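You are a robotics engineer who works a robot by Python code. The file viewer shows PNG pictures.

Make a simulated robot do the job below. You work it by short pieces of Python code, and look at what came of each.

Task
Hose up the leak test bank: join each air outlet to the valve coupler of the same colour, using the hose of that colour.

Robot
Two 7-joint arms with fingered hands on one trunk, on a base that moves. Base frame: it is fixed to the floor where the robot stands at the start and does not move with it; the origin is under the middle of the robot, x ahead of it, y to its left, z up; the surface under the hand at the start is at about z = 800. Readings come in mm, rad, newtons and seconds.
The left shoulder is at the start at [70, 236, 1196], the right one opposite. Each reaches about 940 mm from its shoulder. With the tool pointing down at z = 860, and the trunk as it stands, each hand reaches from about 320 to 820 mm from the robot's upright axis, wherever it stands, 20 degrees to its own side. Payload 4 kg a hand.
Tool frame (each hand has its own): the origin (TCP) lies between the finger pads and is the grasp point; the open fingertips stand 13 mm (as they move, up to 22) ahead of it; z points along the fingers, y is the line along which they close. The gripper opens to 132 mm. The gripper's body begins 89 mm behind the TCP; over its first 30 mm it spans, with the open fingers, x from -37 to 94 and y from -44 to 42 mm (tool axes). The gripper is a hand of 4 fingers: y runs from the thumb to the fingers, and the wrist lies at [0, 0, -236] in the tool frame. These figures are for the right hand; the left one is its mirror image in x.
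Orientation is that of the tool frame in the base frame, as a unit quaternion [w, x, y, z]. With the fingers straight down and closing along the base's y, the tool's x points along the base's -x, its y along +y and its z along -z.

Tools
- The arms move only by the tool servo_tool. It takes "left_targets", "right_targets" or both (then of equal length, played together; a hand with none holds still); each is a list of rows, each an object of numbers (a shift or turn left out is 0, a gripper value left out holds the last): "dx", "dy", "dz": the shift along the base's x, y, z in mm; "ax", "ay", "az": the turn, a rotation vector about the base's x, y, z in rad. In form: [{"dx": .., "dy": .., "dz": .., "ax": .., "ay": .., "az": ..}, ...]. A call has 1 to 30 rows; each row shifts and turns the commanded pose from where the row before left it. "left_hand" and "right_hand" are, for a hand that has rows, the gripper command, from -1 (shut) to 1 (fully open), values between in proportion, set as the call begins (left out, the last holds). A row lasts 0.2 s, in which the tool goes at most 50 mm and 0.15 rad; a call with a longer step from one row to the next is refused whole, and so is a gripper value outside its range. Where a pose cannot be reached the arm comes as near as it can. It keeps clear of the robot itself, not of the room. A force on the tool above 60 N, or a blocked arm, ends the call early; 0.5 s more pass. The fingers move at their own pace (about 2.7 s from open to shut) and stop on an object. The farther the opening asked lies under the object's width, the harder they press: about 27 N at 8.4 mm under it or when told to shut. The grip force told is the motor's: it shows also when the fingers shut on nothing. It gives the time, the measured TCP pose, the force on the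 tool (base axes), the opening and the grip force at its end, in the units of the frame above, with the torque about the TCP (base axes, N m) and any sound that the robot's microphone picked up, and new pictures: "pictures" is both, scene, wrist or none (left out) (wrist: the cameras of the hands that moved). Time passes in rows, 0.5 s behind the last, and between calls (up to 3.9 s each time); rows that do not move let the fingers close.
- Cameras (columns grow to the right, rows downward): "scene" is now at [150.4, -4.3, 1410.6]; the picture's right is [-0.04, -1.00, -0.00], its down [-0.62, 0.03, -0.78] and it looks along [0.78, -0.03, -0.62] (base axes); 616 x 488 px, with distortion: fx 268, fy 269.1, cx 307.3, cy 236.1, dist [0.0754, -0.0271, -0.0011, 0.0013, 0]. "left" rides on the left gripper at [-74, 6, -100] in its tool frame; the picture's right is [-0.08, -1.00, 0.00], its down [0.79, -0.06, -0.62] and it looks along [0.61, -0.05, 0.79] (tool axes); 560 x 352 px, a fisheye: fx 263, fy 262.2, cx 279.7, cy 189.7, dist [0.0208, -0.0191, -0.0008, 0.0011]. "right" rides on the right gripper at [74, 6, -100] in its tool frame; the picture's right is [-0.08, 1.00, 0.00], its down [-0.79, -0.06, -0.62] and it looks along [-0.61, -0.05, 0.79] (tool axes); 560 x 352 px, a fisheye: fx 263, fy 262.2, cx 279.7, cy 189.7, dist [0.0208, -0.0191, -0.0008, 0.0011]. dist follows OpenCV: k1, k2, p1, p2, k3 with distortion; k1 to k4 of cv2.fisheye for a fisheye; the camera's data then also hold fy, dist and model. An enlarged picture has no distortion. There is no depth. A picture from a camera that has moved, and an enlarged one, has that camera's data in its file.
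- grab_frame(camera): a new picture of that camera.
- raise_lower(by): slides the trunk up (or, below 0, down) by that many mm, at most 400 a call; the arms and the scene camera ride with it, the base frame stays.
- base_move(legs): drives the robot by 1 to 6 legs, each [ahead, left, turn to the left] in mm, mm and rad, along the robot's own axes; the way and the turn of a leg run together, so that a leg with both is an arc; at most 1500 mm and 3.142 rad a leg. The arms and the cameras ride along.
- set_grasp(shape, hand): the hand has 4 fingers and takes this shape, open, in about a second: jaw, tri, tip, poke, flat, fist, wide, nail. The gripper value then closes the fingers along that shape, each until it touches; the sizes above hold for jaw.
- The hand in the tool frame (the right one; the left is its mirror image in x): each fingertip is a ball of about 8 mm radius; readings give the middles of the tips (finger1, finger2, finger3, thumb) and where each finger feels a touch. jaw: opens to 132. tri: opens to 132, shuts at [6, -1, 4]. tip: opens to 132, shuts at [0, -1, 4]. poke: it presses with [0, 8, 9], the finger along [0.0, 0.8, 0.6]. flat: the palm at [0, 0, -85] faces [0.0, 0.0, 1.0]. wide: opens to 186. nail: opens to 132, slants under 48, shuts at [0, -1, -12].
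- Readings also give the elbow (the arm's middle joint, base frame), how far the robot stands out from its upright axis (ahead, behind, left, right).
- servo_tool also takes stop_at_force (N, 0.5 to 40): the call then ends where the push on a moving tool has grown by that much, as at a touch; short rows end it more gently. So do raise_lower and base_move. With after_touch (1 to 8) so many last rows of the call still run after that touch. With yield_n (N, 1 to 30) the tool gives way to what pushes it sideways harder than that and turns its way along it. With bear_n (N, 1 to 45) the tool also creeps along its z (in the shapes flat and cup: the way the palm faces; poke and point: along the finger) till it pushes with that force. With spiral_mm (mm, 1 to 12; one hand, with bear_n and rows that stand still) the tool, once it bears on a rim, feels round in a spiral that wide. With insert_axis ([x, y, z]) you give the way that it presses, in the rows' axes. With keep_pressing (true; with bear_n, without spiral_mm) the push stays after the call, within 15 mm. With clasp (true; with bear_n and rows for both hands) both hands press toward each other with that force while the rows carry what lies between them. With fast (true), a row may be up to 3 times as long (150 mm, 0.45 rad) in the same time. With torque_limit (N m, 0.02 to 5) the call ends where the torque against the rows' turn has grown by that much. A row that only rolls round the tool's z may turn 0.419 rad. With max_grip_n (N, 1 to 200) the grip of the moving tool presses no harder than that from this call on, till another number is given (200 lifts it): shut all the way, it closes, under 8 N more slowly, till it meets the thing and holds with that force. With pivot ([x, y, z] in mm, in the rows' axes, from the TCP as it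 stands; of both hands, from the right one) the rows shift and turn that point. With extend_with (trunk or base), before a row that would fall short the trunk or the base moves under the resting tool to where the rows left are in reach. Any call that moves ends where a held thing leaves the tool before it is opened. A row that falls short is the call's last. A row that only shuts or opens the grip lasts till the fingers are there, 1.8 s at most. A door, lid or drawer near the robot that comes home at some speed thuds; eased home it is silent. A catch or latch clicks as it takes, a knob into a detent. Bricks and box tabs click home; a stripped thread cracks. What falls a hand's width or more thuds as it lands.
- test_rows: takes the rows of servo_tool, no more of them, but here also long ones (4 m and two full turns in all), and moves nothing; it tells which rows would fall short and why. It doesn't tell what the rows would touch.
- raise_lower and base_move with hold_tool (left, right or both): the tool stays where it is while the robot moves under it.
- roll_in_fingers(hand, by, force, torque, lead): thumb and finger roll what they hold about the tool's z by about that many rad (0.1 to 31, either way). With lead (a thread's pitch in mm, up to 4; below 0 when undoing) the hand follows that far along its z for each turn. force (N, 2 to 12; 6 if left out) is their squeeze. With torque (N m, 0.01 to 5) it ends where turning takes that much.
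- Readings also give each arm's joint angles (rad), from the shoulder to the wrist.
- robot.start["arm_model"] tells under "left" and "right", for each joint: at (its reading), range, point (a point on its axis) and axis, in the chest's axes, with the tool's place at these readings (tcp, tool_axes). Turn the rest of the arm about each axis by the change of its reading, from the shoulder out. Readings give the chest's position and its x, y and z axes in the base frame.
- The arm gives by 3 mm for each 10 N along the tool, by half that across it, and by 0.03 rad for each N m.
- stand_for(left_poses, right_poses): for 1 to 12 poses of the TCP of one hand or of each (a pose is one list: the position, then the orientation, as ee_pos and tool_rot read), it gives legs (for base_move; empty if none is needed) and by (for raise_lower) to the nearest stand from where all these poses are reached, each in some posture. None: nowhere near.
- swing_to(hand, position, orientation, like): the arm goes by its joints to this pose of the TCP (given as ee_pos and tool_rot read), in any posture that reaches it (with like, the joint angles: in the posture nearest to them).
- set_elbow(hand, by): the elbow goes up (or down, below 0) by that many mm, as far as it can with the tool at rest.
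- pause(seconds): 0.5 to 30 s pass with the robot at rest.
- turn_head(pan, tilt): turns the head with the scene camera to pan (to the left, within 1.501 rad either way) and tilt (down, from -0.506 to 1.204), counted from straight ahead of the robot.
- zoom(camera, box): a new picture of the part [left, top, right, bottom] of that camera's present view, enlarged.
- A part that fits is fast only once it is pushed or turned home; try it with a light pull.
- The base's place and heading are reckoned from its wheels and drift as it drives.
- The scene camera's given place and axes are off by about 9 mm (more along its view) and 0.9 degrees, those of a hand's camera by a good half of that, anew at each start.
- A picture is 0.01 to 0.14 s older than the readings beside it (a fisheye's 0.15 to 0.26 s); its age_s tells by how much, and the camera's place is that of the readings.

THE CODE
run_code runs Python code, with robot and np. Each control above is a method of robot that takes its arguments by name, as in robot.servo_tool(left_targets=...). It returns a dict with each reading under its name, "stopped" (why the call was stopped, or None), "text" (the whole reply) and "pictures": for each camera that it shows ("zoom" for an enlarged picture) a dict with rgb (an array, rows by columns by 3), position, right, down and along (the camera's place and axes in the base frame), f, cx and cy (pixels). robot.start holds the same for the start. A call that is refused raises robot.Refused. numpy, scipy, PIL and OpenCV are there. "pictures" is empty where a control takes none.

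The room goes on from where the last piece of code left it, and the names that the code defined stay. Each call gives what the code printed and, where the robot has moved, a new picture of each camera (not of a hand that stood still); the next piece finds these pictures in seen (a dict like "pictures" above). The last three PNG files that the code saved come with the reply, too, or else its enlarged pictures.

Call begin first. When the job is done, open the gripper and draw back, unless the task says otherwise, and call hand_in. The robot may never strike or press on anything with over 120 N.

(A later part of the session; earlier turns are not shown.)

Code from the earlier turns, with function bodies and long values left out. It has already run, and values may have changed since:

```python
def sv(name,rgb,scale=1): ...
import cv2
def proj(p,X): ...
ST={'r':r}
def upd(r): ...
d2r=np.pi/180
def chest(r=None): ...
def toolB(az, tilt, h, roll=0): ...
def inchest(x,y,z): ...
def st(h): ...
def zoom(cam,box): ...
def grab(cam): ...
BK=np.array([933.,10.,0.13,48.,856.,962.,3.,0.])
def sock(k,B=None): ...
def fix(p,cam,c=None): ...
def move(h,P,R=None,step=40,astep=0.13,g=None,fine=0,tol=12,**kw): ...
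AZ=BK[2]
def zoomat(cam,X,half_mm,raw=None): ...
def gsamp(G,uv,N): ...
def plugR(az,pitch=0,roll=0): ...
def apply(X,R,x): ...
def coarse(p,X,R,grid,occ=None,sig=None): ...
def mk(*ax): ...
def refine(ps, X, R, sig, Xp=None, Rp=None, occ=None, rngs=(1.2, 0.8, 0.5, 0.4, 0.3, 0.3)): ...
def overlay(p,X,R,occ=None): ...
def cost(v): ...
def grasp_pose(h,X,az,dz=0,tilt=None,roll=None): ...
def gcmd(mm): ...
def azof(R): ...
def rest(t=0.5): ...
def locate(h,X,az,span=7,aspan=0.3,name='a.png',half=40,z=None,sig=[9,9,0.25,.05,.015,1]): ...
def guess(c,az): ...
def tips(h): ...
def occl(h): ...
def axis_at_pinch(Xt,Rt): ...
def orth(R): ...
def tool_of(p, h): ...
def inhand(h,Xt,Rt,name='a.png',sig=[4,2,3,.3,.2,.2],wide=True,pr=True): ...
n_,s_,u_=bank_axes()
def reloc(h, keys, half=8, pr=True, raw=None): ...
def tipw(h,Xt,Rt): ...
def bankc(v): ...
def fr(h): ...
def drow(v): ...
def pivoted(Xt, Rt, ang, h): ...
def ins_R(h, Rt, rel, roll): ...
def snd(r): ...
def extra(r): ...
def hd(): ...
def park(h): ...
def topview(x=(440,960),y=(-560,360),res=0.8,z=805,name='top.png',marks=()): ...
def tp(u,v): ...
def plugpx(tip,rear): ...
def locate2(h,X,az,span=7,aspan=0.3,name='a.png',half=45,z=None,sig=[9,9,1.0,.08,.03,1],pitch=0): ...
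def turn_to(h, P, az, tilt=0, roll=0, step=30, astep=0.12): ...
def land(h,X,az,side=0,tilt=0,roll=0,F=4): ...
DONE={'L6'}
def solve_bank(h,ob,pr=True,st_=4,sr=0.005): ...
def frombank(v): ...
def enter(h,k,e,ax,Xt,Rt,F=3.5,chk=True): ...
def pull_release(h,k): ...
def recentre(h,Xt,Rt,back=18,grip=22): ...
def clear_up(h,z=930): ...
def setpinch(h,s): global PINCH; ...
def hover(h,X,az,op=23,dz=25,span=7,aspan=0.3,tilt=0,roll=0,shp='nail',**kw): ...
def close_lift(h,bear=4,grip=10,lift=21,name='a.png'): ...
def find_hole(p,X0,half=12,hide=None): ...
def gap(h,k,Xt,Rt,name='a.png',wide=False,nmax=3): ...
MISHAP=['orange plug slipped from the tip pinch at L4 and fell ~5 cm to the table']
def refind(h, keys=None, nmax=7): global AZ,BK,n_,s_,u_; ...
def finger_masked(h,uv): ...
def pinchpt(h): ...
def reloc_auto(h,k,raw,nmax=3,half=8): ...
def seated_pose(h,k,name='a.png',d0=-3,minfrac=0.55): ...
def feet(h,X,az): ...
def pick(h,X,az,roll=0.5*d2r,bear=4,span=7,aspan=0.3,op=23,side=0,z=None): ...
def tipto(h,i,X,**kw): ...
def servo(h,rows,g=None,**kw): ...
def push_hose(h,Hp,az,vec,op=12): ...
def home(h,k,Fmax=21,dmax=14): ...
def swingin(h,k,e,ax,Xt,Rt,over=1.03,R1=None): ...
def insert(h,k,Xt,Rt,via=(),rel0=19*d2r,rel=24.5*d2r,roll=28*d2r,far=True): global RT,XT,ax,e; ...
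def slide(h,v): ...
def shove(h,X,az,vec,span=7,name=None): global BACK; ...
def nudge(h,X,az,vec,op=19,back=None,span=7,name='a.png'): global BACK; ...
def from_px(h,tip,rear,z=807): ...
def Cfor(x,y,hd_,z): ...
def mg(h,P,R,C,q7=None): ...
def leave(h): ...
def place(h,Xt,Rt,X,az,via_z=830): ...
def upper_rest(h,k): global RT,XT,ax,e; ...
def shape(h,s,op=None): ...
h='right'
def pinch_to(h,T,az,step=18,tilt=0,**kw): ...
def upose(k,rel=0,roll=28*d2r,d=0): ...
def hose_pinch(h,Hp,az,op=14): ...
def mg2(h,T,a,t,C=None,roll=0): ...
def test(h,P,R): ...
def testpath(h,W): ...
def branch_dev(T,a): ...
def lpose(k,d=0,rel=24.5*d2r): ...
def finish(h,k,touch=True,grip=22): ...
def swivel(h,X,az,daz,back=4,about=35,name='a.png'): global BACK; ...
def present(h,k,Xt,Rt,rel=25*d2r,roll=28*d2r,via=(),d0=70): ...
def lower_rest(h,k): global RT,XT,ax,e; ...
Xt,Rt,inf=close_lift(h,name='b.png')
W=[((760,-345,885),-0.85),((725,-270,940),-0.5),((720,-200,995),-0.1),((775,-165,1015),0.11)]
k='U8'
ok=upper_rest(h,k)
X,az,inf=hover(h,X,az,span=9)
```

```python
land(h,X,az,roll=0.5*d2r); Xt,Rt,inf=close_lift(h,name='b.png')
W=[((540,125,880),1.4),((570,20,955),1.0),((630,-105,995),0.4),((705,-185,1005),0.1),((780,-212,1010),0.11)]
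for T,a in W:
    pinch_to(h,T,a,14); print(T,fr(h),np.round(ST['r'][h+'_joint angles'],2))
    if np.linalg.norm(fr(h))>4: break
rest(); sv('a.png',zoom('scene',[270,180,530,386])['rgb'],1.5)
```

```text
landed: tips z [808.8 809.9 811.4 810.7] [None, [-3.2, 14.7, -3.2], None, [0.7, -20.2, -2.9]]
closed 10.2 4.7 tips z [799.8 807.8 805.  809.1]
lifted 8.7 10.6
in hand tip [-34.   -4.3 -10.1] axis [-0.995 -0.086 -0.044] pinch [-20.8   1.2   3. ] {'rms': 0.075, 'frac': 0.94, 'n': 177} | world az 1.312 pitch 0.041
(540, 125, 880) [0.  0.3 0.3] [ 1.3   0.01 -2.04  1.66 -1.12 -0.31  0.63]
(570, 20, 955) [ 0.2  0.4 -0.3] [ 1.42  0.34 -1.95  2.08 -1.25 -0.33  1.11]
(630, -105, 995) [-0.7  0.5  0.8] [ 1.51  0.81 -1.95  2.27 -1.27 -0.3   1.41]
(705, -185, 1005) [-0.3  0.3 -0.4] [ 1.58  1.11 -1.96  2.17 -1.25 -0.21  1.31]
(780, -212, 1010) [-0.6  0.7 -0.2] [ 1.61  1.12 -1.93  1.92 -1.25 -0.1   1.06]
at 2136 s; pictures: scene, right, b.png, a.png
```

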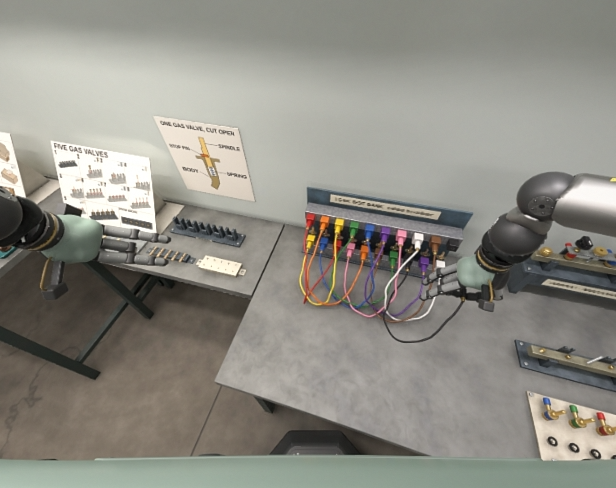

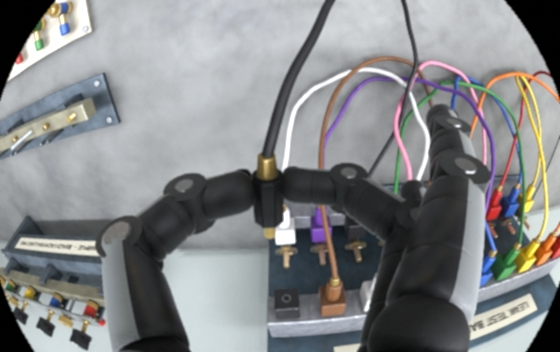

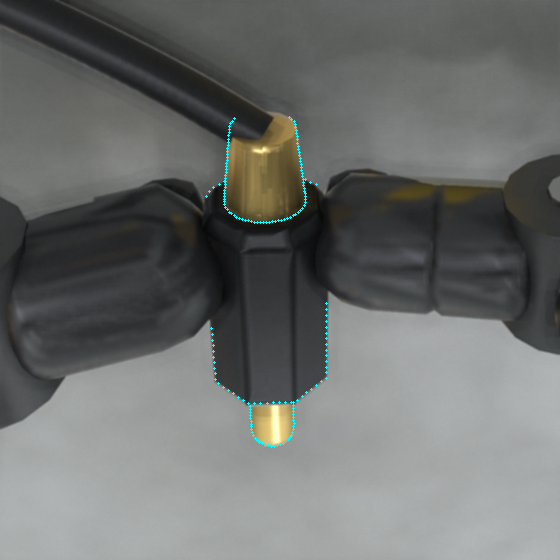

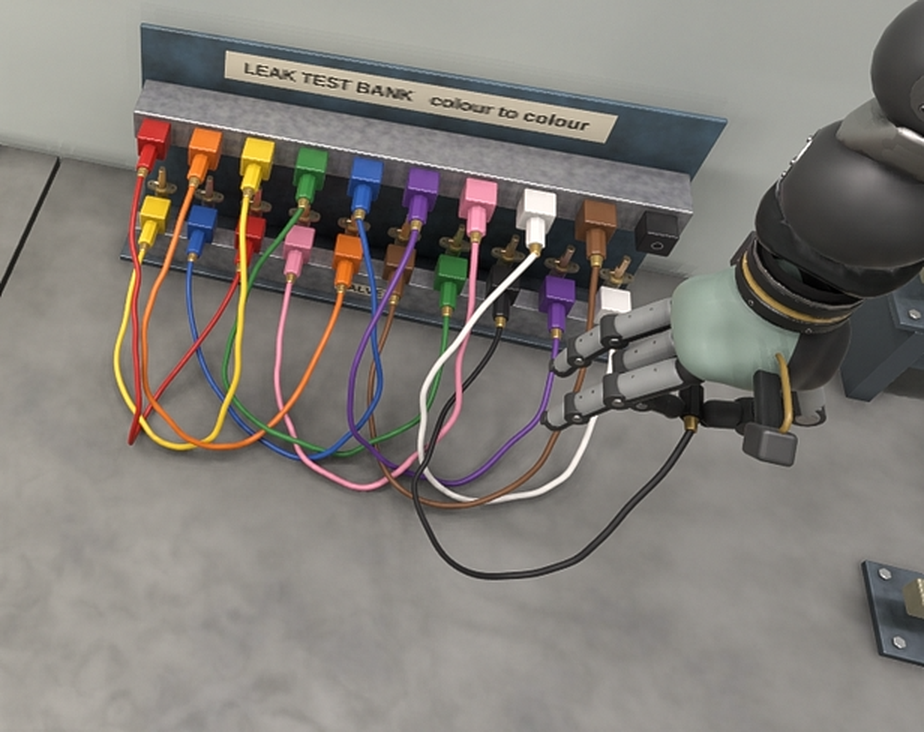

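```python
k='U9'
e,ax,XT,RT,inf=present(h,k,Xt,Rt,rel=0,roll=28*d2r); st(h); print(ST['r'].get(h+'_touch'))
```

```text
in hand tip [-34.1  -3.6 -10.4] axis [-0.996 -0.069 -0.06 ] pinch [-20.8   1.    3.2] {'rms': 0.095, 'frac': 0.9, 'n': 176} | world az 0.095 pitch 0.058
F [-1.2 -0.2  0.1]
tip-hole [-7.4 -0.1 -1.5] axis [ 1.   -0.03  0.05] pinch [-20.3   1.1   2.7] fit 0.92 holes U9 [0.2 0.4 0.4]
right [916.6, -195.6, 960.7] F [-1.2, -0.3, 0.1] T [-0.01, 0.0, 0.02] open 9.2 grip 9.7 q [1.405, 1.016, -1.894, 1.208, -0.84, 0.501, 0.515] el [678.4, -426.4, 1371.0]
[None, [-0.5, 7.1, -10.5], None, [-0.1, -7.9, -13.2]]
at 2142 s; pictures: scene, right, a.png
```

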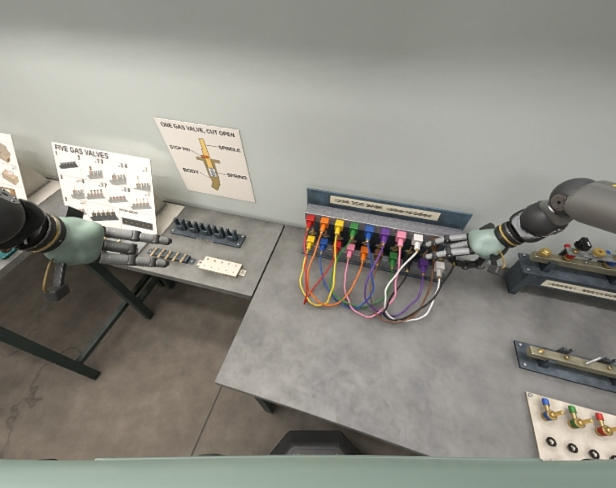

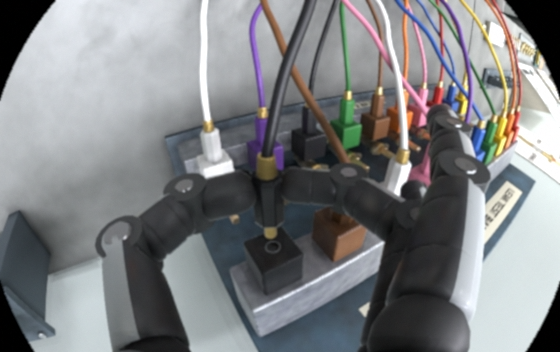

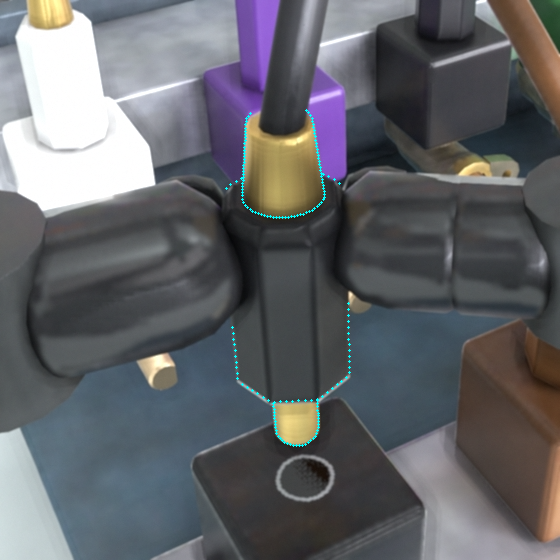

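```python
ok=upper_rest(h,k); print(ok,len(DONE))
```

```text
tip-hole [-8.7 -0.6  0.7] axis [ 1.   -0.03  0.05] pinch [-20.2   1.1   2.4] fit 0.91 holes U9 [-0.4  0.7 -0.2]
advanced [14.3 -0.4  0.2] F [-0.6  0.5 -1.2] stopped
tip-hole [ 6.  -0.5 -0.1] axis [ 1.   -0.02  0.06] pinch [-20.    1.1   2. ] fit 0.82 holes  [0. 0. 0.]
shoulder-face [-7.7 -0.9 -0.3] axis [1.   0.01 0.02] fit 0.83 pinch [-19.6  -0.4   2.1]
['heard: snap']
push -0.8:4 1.5:3 2.6:7 3.2:7 3.8:9 3.3:12 6.6:9* 6.8:10 8.3:11 8.6:15 open 7.4 SNAP
pull -0.5:-4.7 -0.7:-1.7 -0.0:0.9 -0.2:3.1
True 20
at 2167 s; pictures: scene, right, a.png
```

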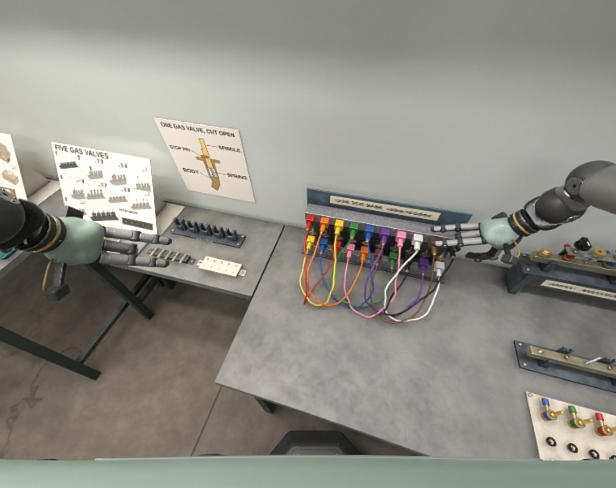

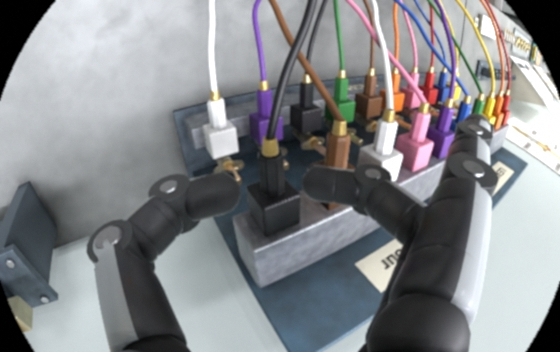

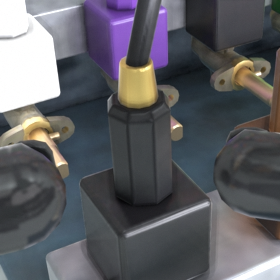

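```python
leave(h)
move(h,sock('U8')-n_*110+u_*80,toolB(AZ,0,h),step=30)
servo(h,[{}]*10,g=gcmd(100))
tiles={}; depth={}
def inspect_at(i0,keys):
    c=np.array([BK[0],BK[1],BK[5]])+s_*((4.5-i0)*BK[3])
    move(h,c-n_*55+u_*80,toolB(AZ,0,h),step=30); rest(); raw=grab(h)
    for q in keys:
        X0=sock(q); X1,R1=X0,plugR(BK[2],0,0); p=zoomat(h,X0-n_*10,30,raw)
        G=mk(np.arange(-9,4.1,.6),np.arange(-2.4,2.5,.6),0,np.arange(-.4,.4,.13),0,np.arange(-.05,.06,.05))
        X2,R2=coarse(p,X1,R1,G,None)
        X2,R2,inf,_=refine([p],X2,R2,[6,2,0.3,1,.04,.04],X1,plugR(BK[2],0,np.arctan2(R2[2,1],R2[2,2])),None)
        depth[q]=(bankc(X2-X0).round(1),inf['frac']); im=cv2.resize(np.ascontiguousarray(p['rgb'][::-1,::-1]),(280,280),interpolation=cv2.INTER_AREA); cv2.putText(im,q,(4,20),0,0.7,(0,255,255),2); tiles[q]=im
        print(q,depth[q])
inspect_at(8.5,['U8','U9','L8','L9']); inspect_at(6.5,['U6','U7','L6','L7']); inspect_at(4.5,['U4','U5','L4','L5'])
sv('a.png',np.vstack([np.hstack([tiles[r_+str(i)] for i in range(4,10)]) for r_ in 'UL']))
```

```text
U8 (array([1.5, 0.1, 0.1]), 0.68)
U9 (array([ 1.5,  0.2, -0.1]), 0.63)
L8 (array([1.5, 1.3, 0.9]), 0.52)
L9 (array([1.4, 0.3, 0.3]), 0.51)
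U6 (array([ 0.4, -0.6,  0. ]), 0.66)
U7 (array([ 0.5, -0. ,  0. ]), 0.66)
L6 (array([ 0.6, -0.4,  0.2]), 0.59)
L7 (array([ 0.6, -0.1,  0.1]), 0.57)
U4 (array([ 0.7, -0.3,  0.2]), 0.69)
U5 (array([ 0.7, -0.1,  0.1]), 0.75)
L4 (array([0.6, 0.8, 0.3]), 0.47)
L5 (array([ 0.8, -0.2,  1.8]), 0.67)
at 2180 s; pictures: scene, right, a.png
```

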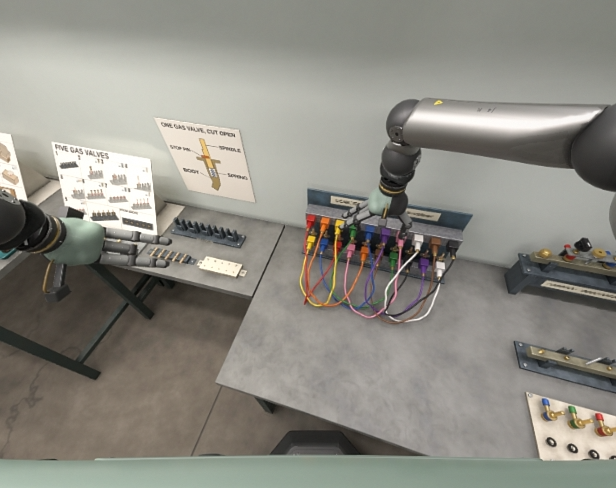

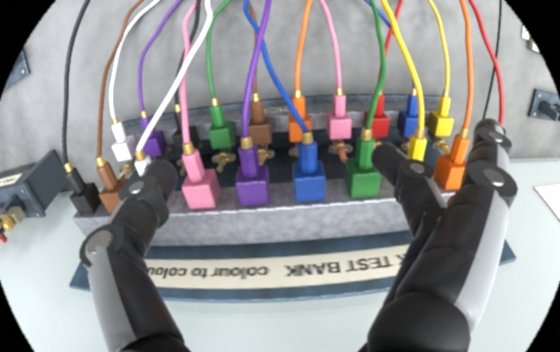

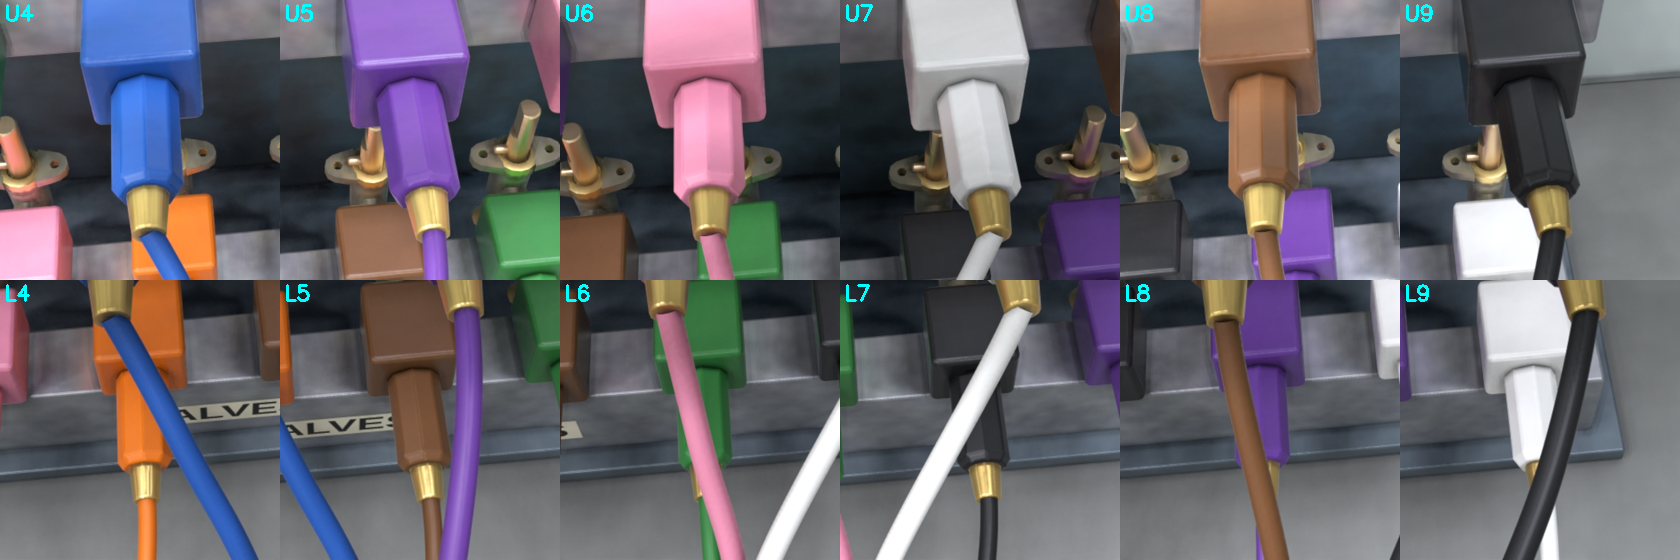

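```python
for i0 in (2.5,1.0):
    c=np.array([BK[0],BK[1],BK[5]])+s_*((4.5-i0)*BK[3]); print(i0,test(h,c-n_*55+u_*80,toolB(AZ,0,h))[:120])
inspect_at(2.5,['U2','U3','L2','L3'])
c=np.array([BK[0],BK[1],BK[5]])+s_*((4.5-0.5)*BK[3]); t_=test(h,c-n_*55+u_*80,toolB(AZ,0,h)); print(t_[:150])
inspect_at(0.5 if t_.startswith('every') else 1.5,['U0','U1','L0','L1'])
sv('a.png',np.vstack([np.hstack([tiles[r_+str(i)] for i in range(0,4)]) for r_ in 'UL']))
```

```text
2.5 every row is in reach
right fingertips at the last pose, as now bent (base frame): [[834.0, 209.0, 1061.0], [862.0, 167.
1.0 every row is in reach
right fingertips at the last pose, as now bent (base frame): [[826.0, 281.0, 1061.0], [854.0, 239.
U2 (array([ 1.3,  1.3, -0.1]), 0.69)
U3 (array([0.8, 1.4, 0.8]), 0.73)
L2 (array([-3.6,  0.7, -0.6]), 0.46)
L3 (array([1.1, 1.1, 0.9]), 0.6)
every row is in reach
right fingertips at the last pose, as now bent (base frame): [[824.0, 301.0, 1063.0], [852.0, 259.0, 1045.0], [870.0, 305.0, 106
U0 (array([ 0.7, -0.8,  0.3]), 0.61)
U1 (array([ 1.1, -0.1, -0. ]), 0.72)
L0 (array([-3.8, -1.4, -0.3]), 0.47)
L1 (array([ 1.5, -0.5,  0.5]), 0.65)
at 2184 s; pictures: scene, right, a.png
```

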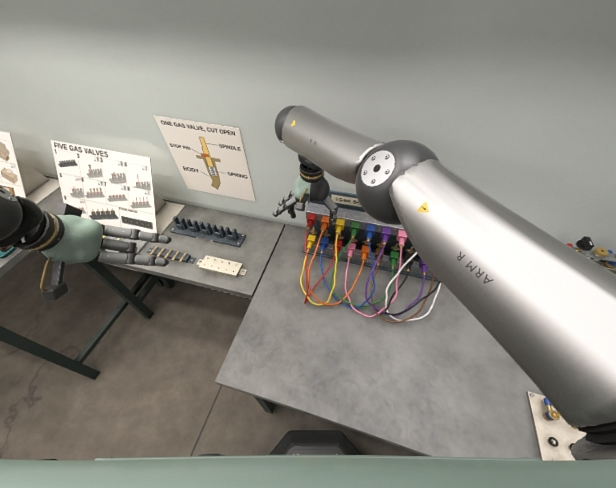

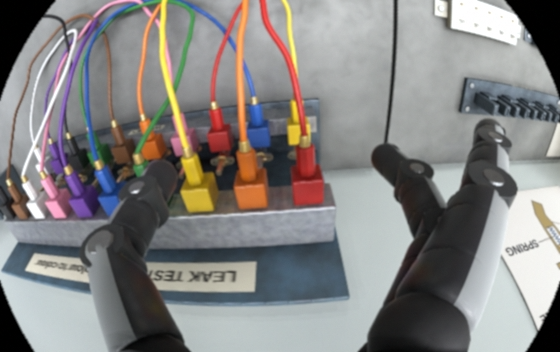

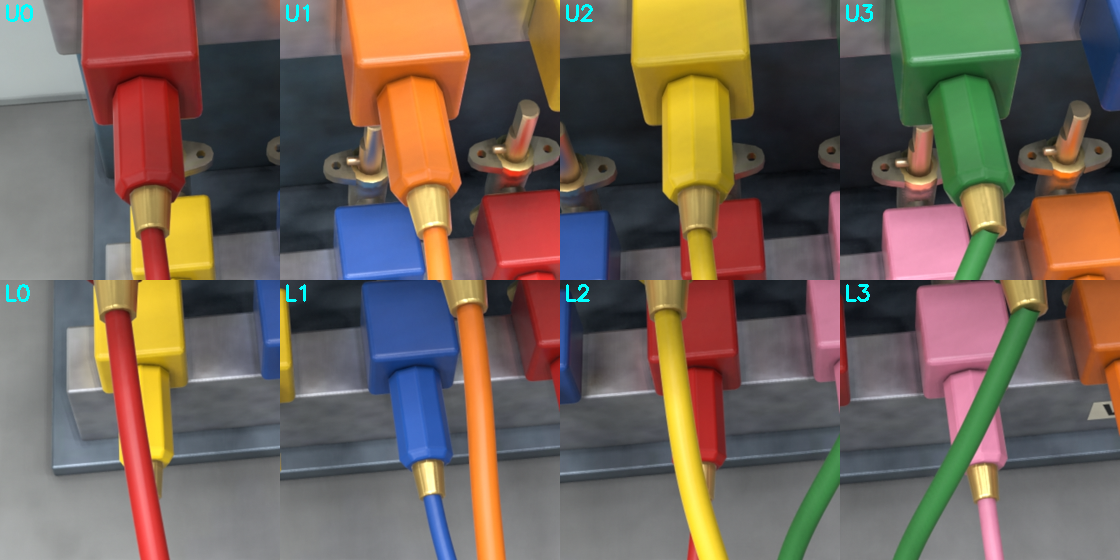

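```python
inspect_at(0.5,['L2','L1']); A=[tiles['L1'],tiles['L2']]
inspect_at(-0.4,['L0','L1']); A+=[tiles['L0'],tiles['L1']]
sv('a.png',np.hstack(A),1.4)
```

```text
L2 (array([ 2. , -2.2, -0.2]), 0.72)
L1 (array([ 2.3, -2.3, -0.2]), 0.7)
Traceback (most recent call last):
  File "code230", line 2, in <module>
    inspect_at(-0.4,['L0','L1']); A+=[tiles['L0'],tiles['L1']]
    ~~~~~~~~~~^^^^^^^^^^^^^^^^^^
  File "code228", line 7, in inspect_at
    move(h,c-n_*55+u_*80,toolB(AZ,0,h),step=30); rest(); raw=grab(h)
    ~~~~^^^^^^^^^^^^^^^^^^^^^^^^^^^^^^^^^^^^^^^
  File "code20", line 7, in move
    r=servo(h,rows[i:i+30],g,**kw)
  File "code86", line 10, in servo
    if x: raise Off(x[0][:200])
          ^^^^^^^^^^^^^^^^^^^^^
Off: right hand out of reach, approached as far as the arm can: row 1 (row 1: joint 3 at its end (1 is at the shoulder); short by 4.0 mm and 0.0 rad)
at 2186 s; pictures: scene, right, 3197_zoom.png, 3198_zoom.png
```

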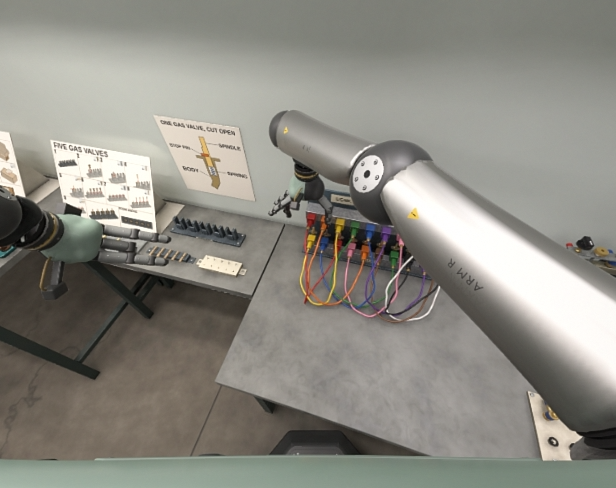

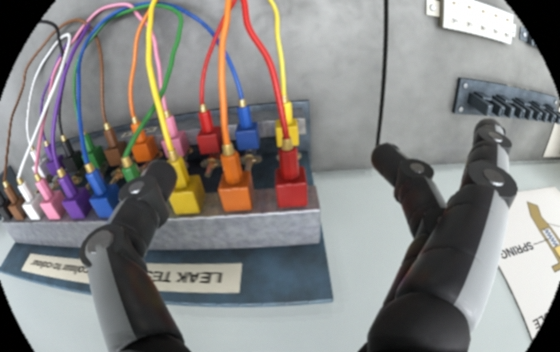

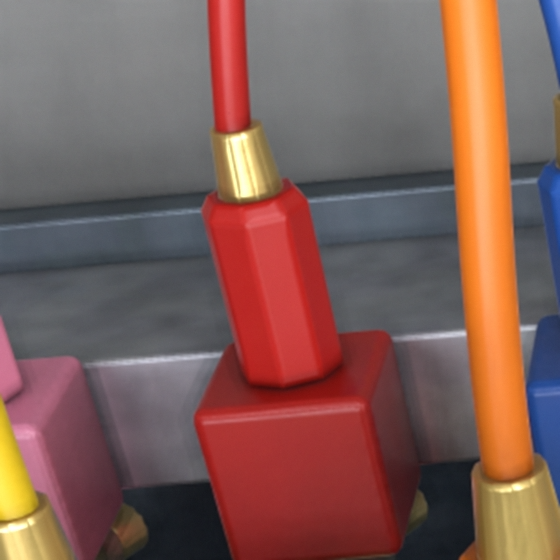

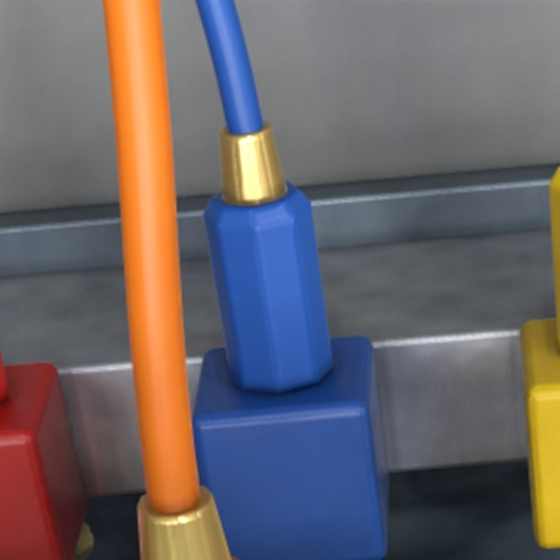

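```python
inspect_at(3.2,['L0','L3']); A=[tiles['L0'],tiles['L3']]
inspect_at(2.2,['L0','L3']); A+=[tiles['L0'],tiles['L3']]
sv('a.png',np.hstack(A),1.4); st(h)
```

```text
L0 (array([ 1.8, -1. ,  1. ]), 0.77)
L3 (array([ 1.1, -1.5,  1.3]), 0.7)
L0 (array([0.8, 0.5, 0.2]), 0.7)
L3 (array([0.3, 0.8, 1.2]), 0.53)
right [867.0, 121.6, 1052.7] F [-0.5, -0.1, -0.5] T [-0.02, -0.02, 0.0] open 97.9 grip 0.1 q [1.73, 0.086, -2.112, 0.998, -1.19, 0.414, 1.225] el [705.3, -116.3, 1442.9]
at 2190 s; pictures: scene, right, a.png
```

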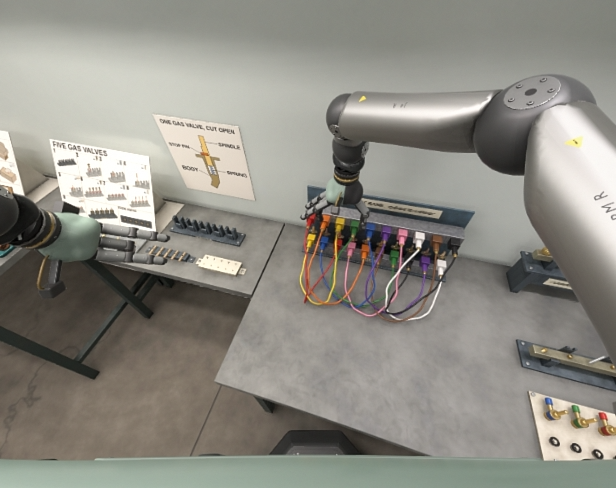

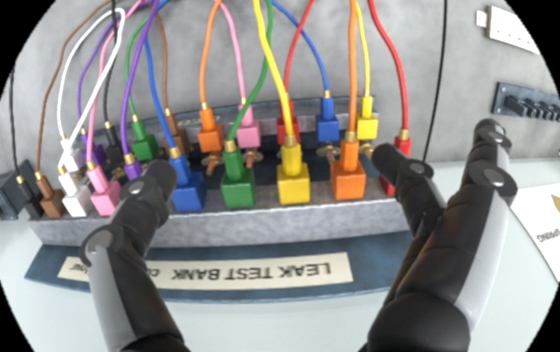

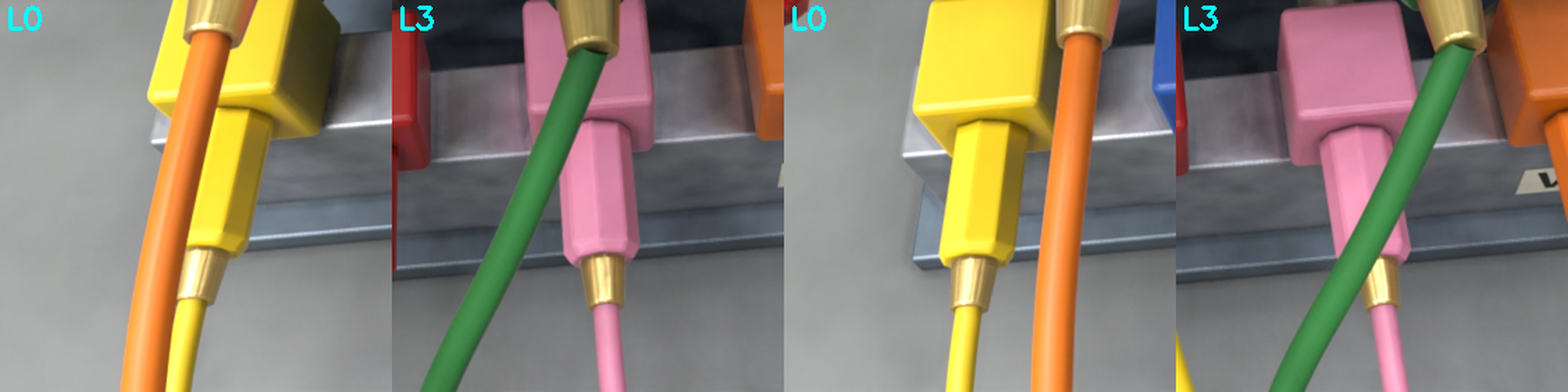

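```python
move(h,[740,20,1070],toolB(0.2,0,h),step=35); move(h,[640,-110,1040],toolB(0.3,0,h),step=35)
servo(h,[{}]*4,g=1); servo('left',[{}]*12,g=1); st(h); st('left')
r=upd(robot.turn_head(pan=-0.55,tilt=0.85)); rest()
sv('b.png',grab('scene')['rgb'],1.5)
print(MISHAP)
p0=robot.start['pictures']['scene']; sv('c.png',p0['rgb'],1.5)
```

```text
right [641.2, -111.1, 1038.9] F [1.0, -0.2, 0.2] T [0.02, 0.02, -0.01] open 131.9 grip 0.1 q [1.829, 0.82, -2.105, 2.375, -1.204, -0.124, 1.573] el [706.2, -367.1, 1458.3]
left [514.7, 495.4, 1168.7] F [0.1, 0.0, 0.6] T [-0.02, 0.02, 0.01] open 131.4 grip 0.1 q [1.578, 1.504, -1.384, 2.271, -1.398, -0.178, 0.754] el [125.5, 534.2, 1412.4]
['orange plug slipped from the tip pinch at L4 and fell ~5 cm to the table', 'an idle finger pressed on the green hose with ~4 N', 'idle finger pressed blue/pink hoses ~8 N', 'black plug slid out of L7 when I opened to regrip, fell ~5 cm onto the table']
at 2203 s; pictures: scene, right, left, b.png, c.png
```

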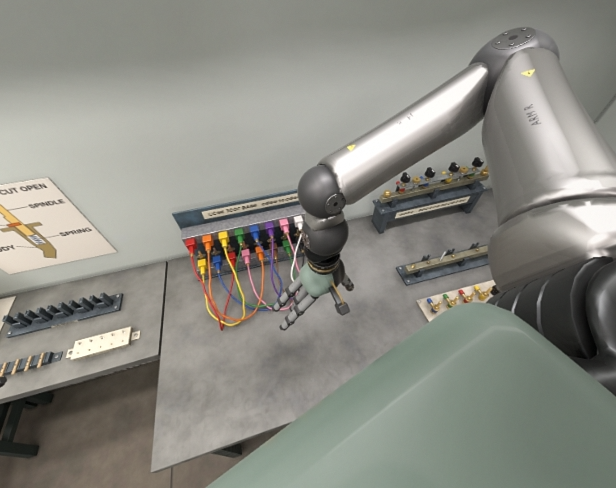

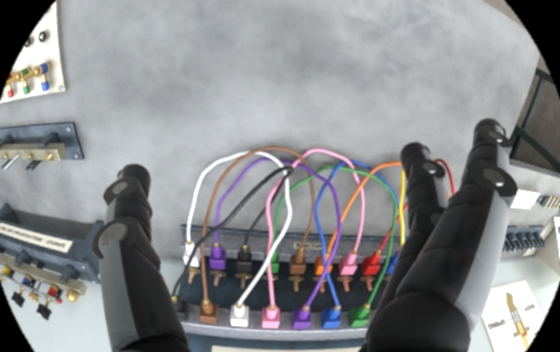

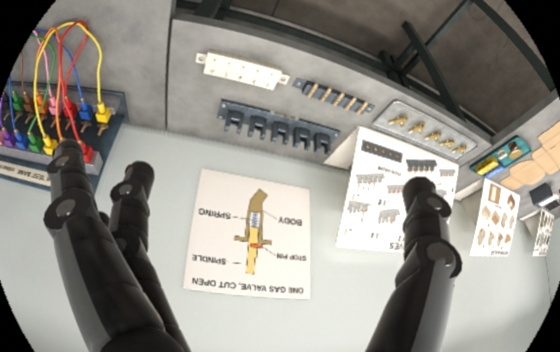

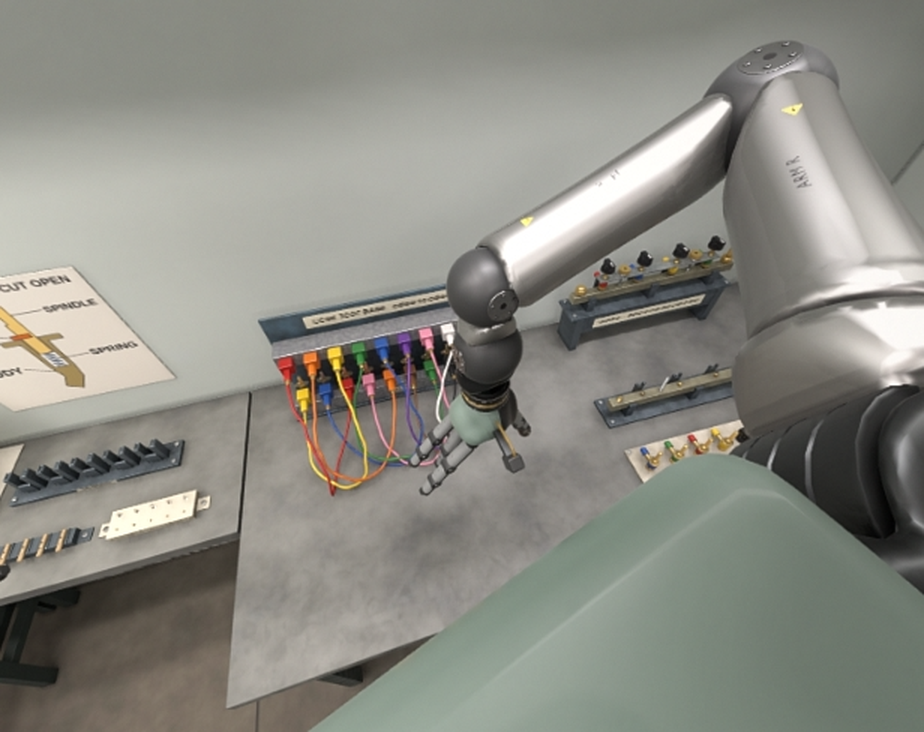

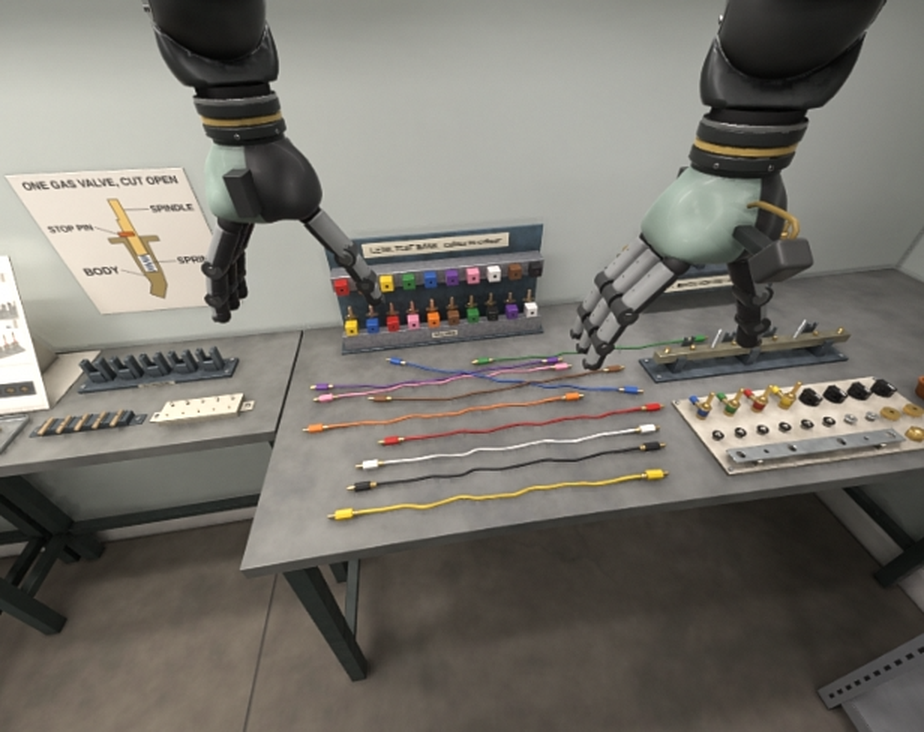

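```python
r=upd(robot.turn_head(pan=0.0,tilt=0.8))
r=upd(robot.base_move(legs=[[0,0,-0.39],[-160,0,0]])); print(r['stopped'],r['robot x, y, heading'])
move(h,inchest(470,-400,1130),toolB(hd()+0.3,20*d2r,h),step=35); rest(2.0); st(h); st('left')
pf=fix(grab('scene'),'scene'); c=proj(pf,np.array([880,20,890.]))[0]
sv('a.png',zoom('scene',[c[0]-105,c[1]-83,c[0]+105,c[1]+83])['rgb'],1.7)
```

```text
None [71.7, -49.3, 0.0]
right [542.9, -449.8, 1130.3] F [-0.5, 0.3, 0.5] T [-0.03, 0.02, 0.02] open 131.9 grip 0.1 q [2.047, 1.47, -2.009, 2.129, -1.251, -0.061, 0.346] el [199.3, -630.9, 1425.0]
left [539.9, 344.6, 1168.4] F [0.4, -0.2, 0.2] T [0.01, -0.02, 0.01] open 131.4 grip 0.1 q [1.576, 1.501, -1.384, 2.269, -1.398, -0.178, 0.754] el [195.3, 530.6, 1413.5]
at 2212 s; pictures: scene, right, left, a.png
```

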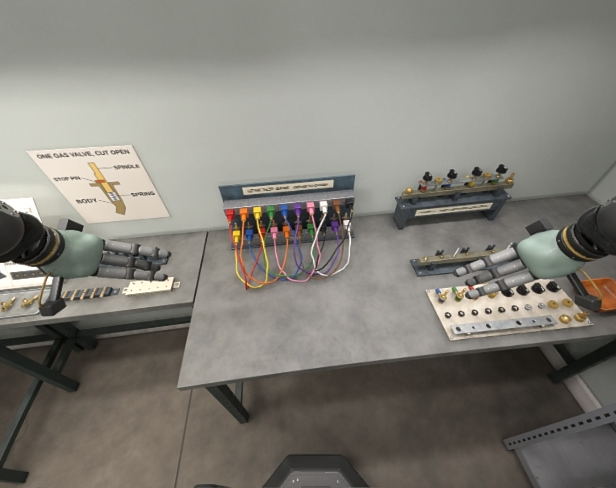

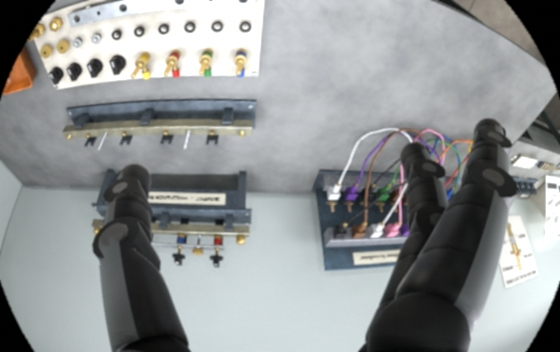

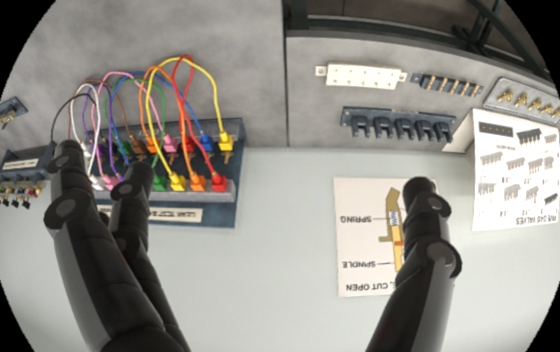

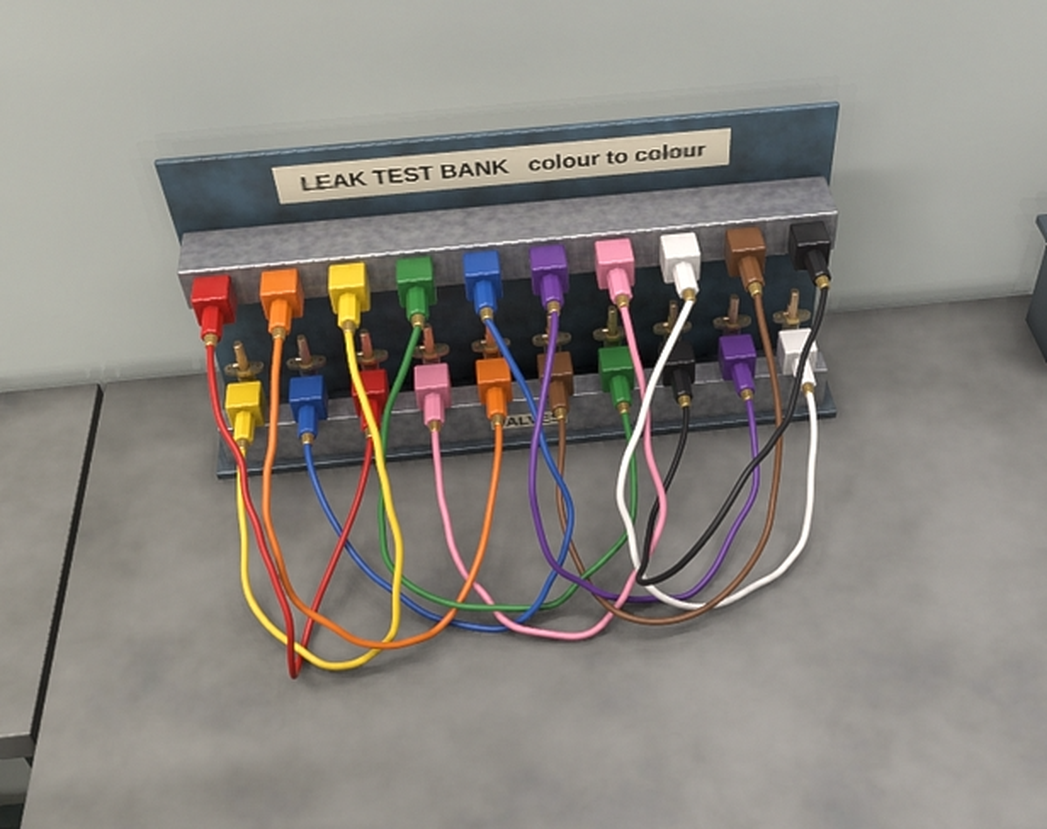

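Request:
hand_in()

```text
Handed in.
```

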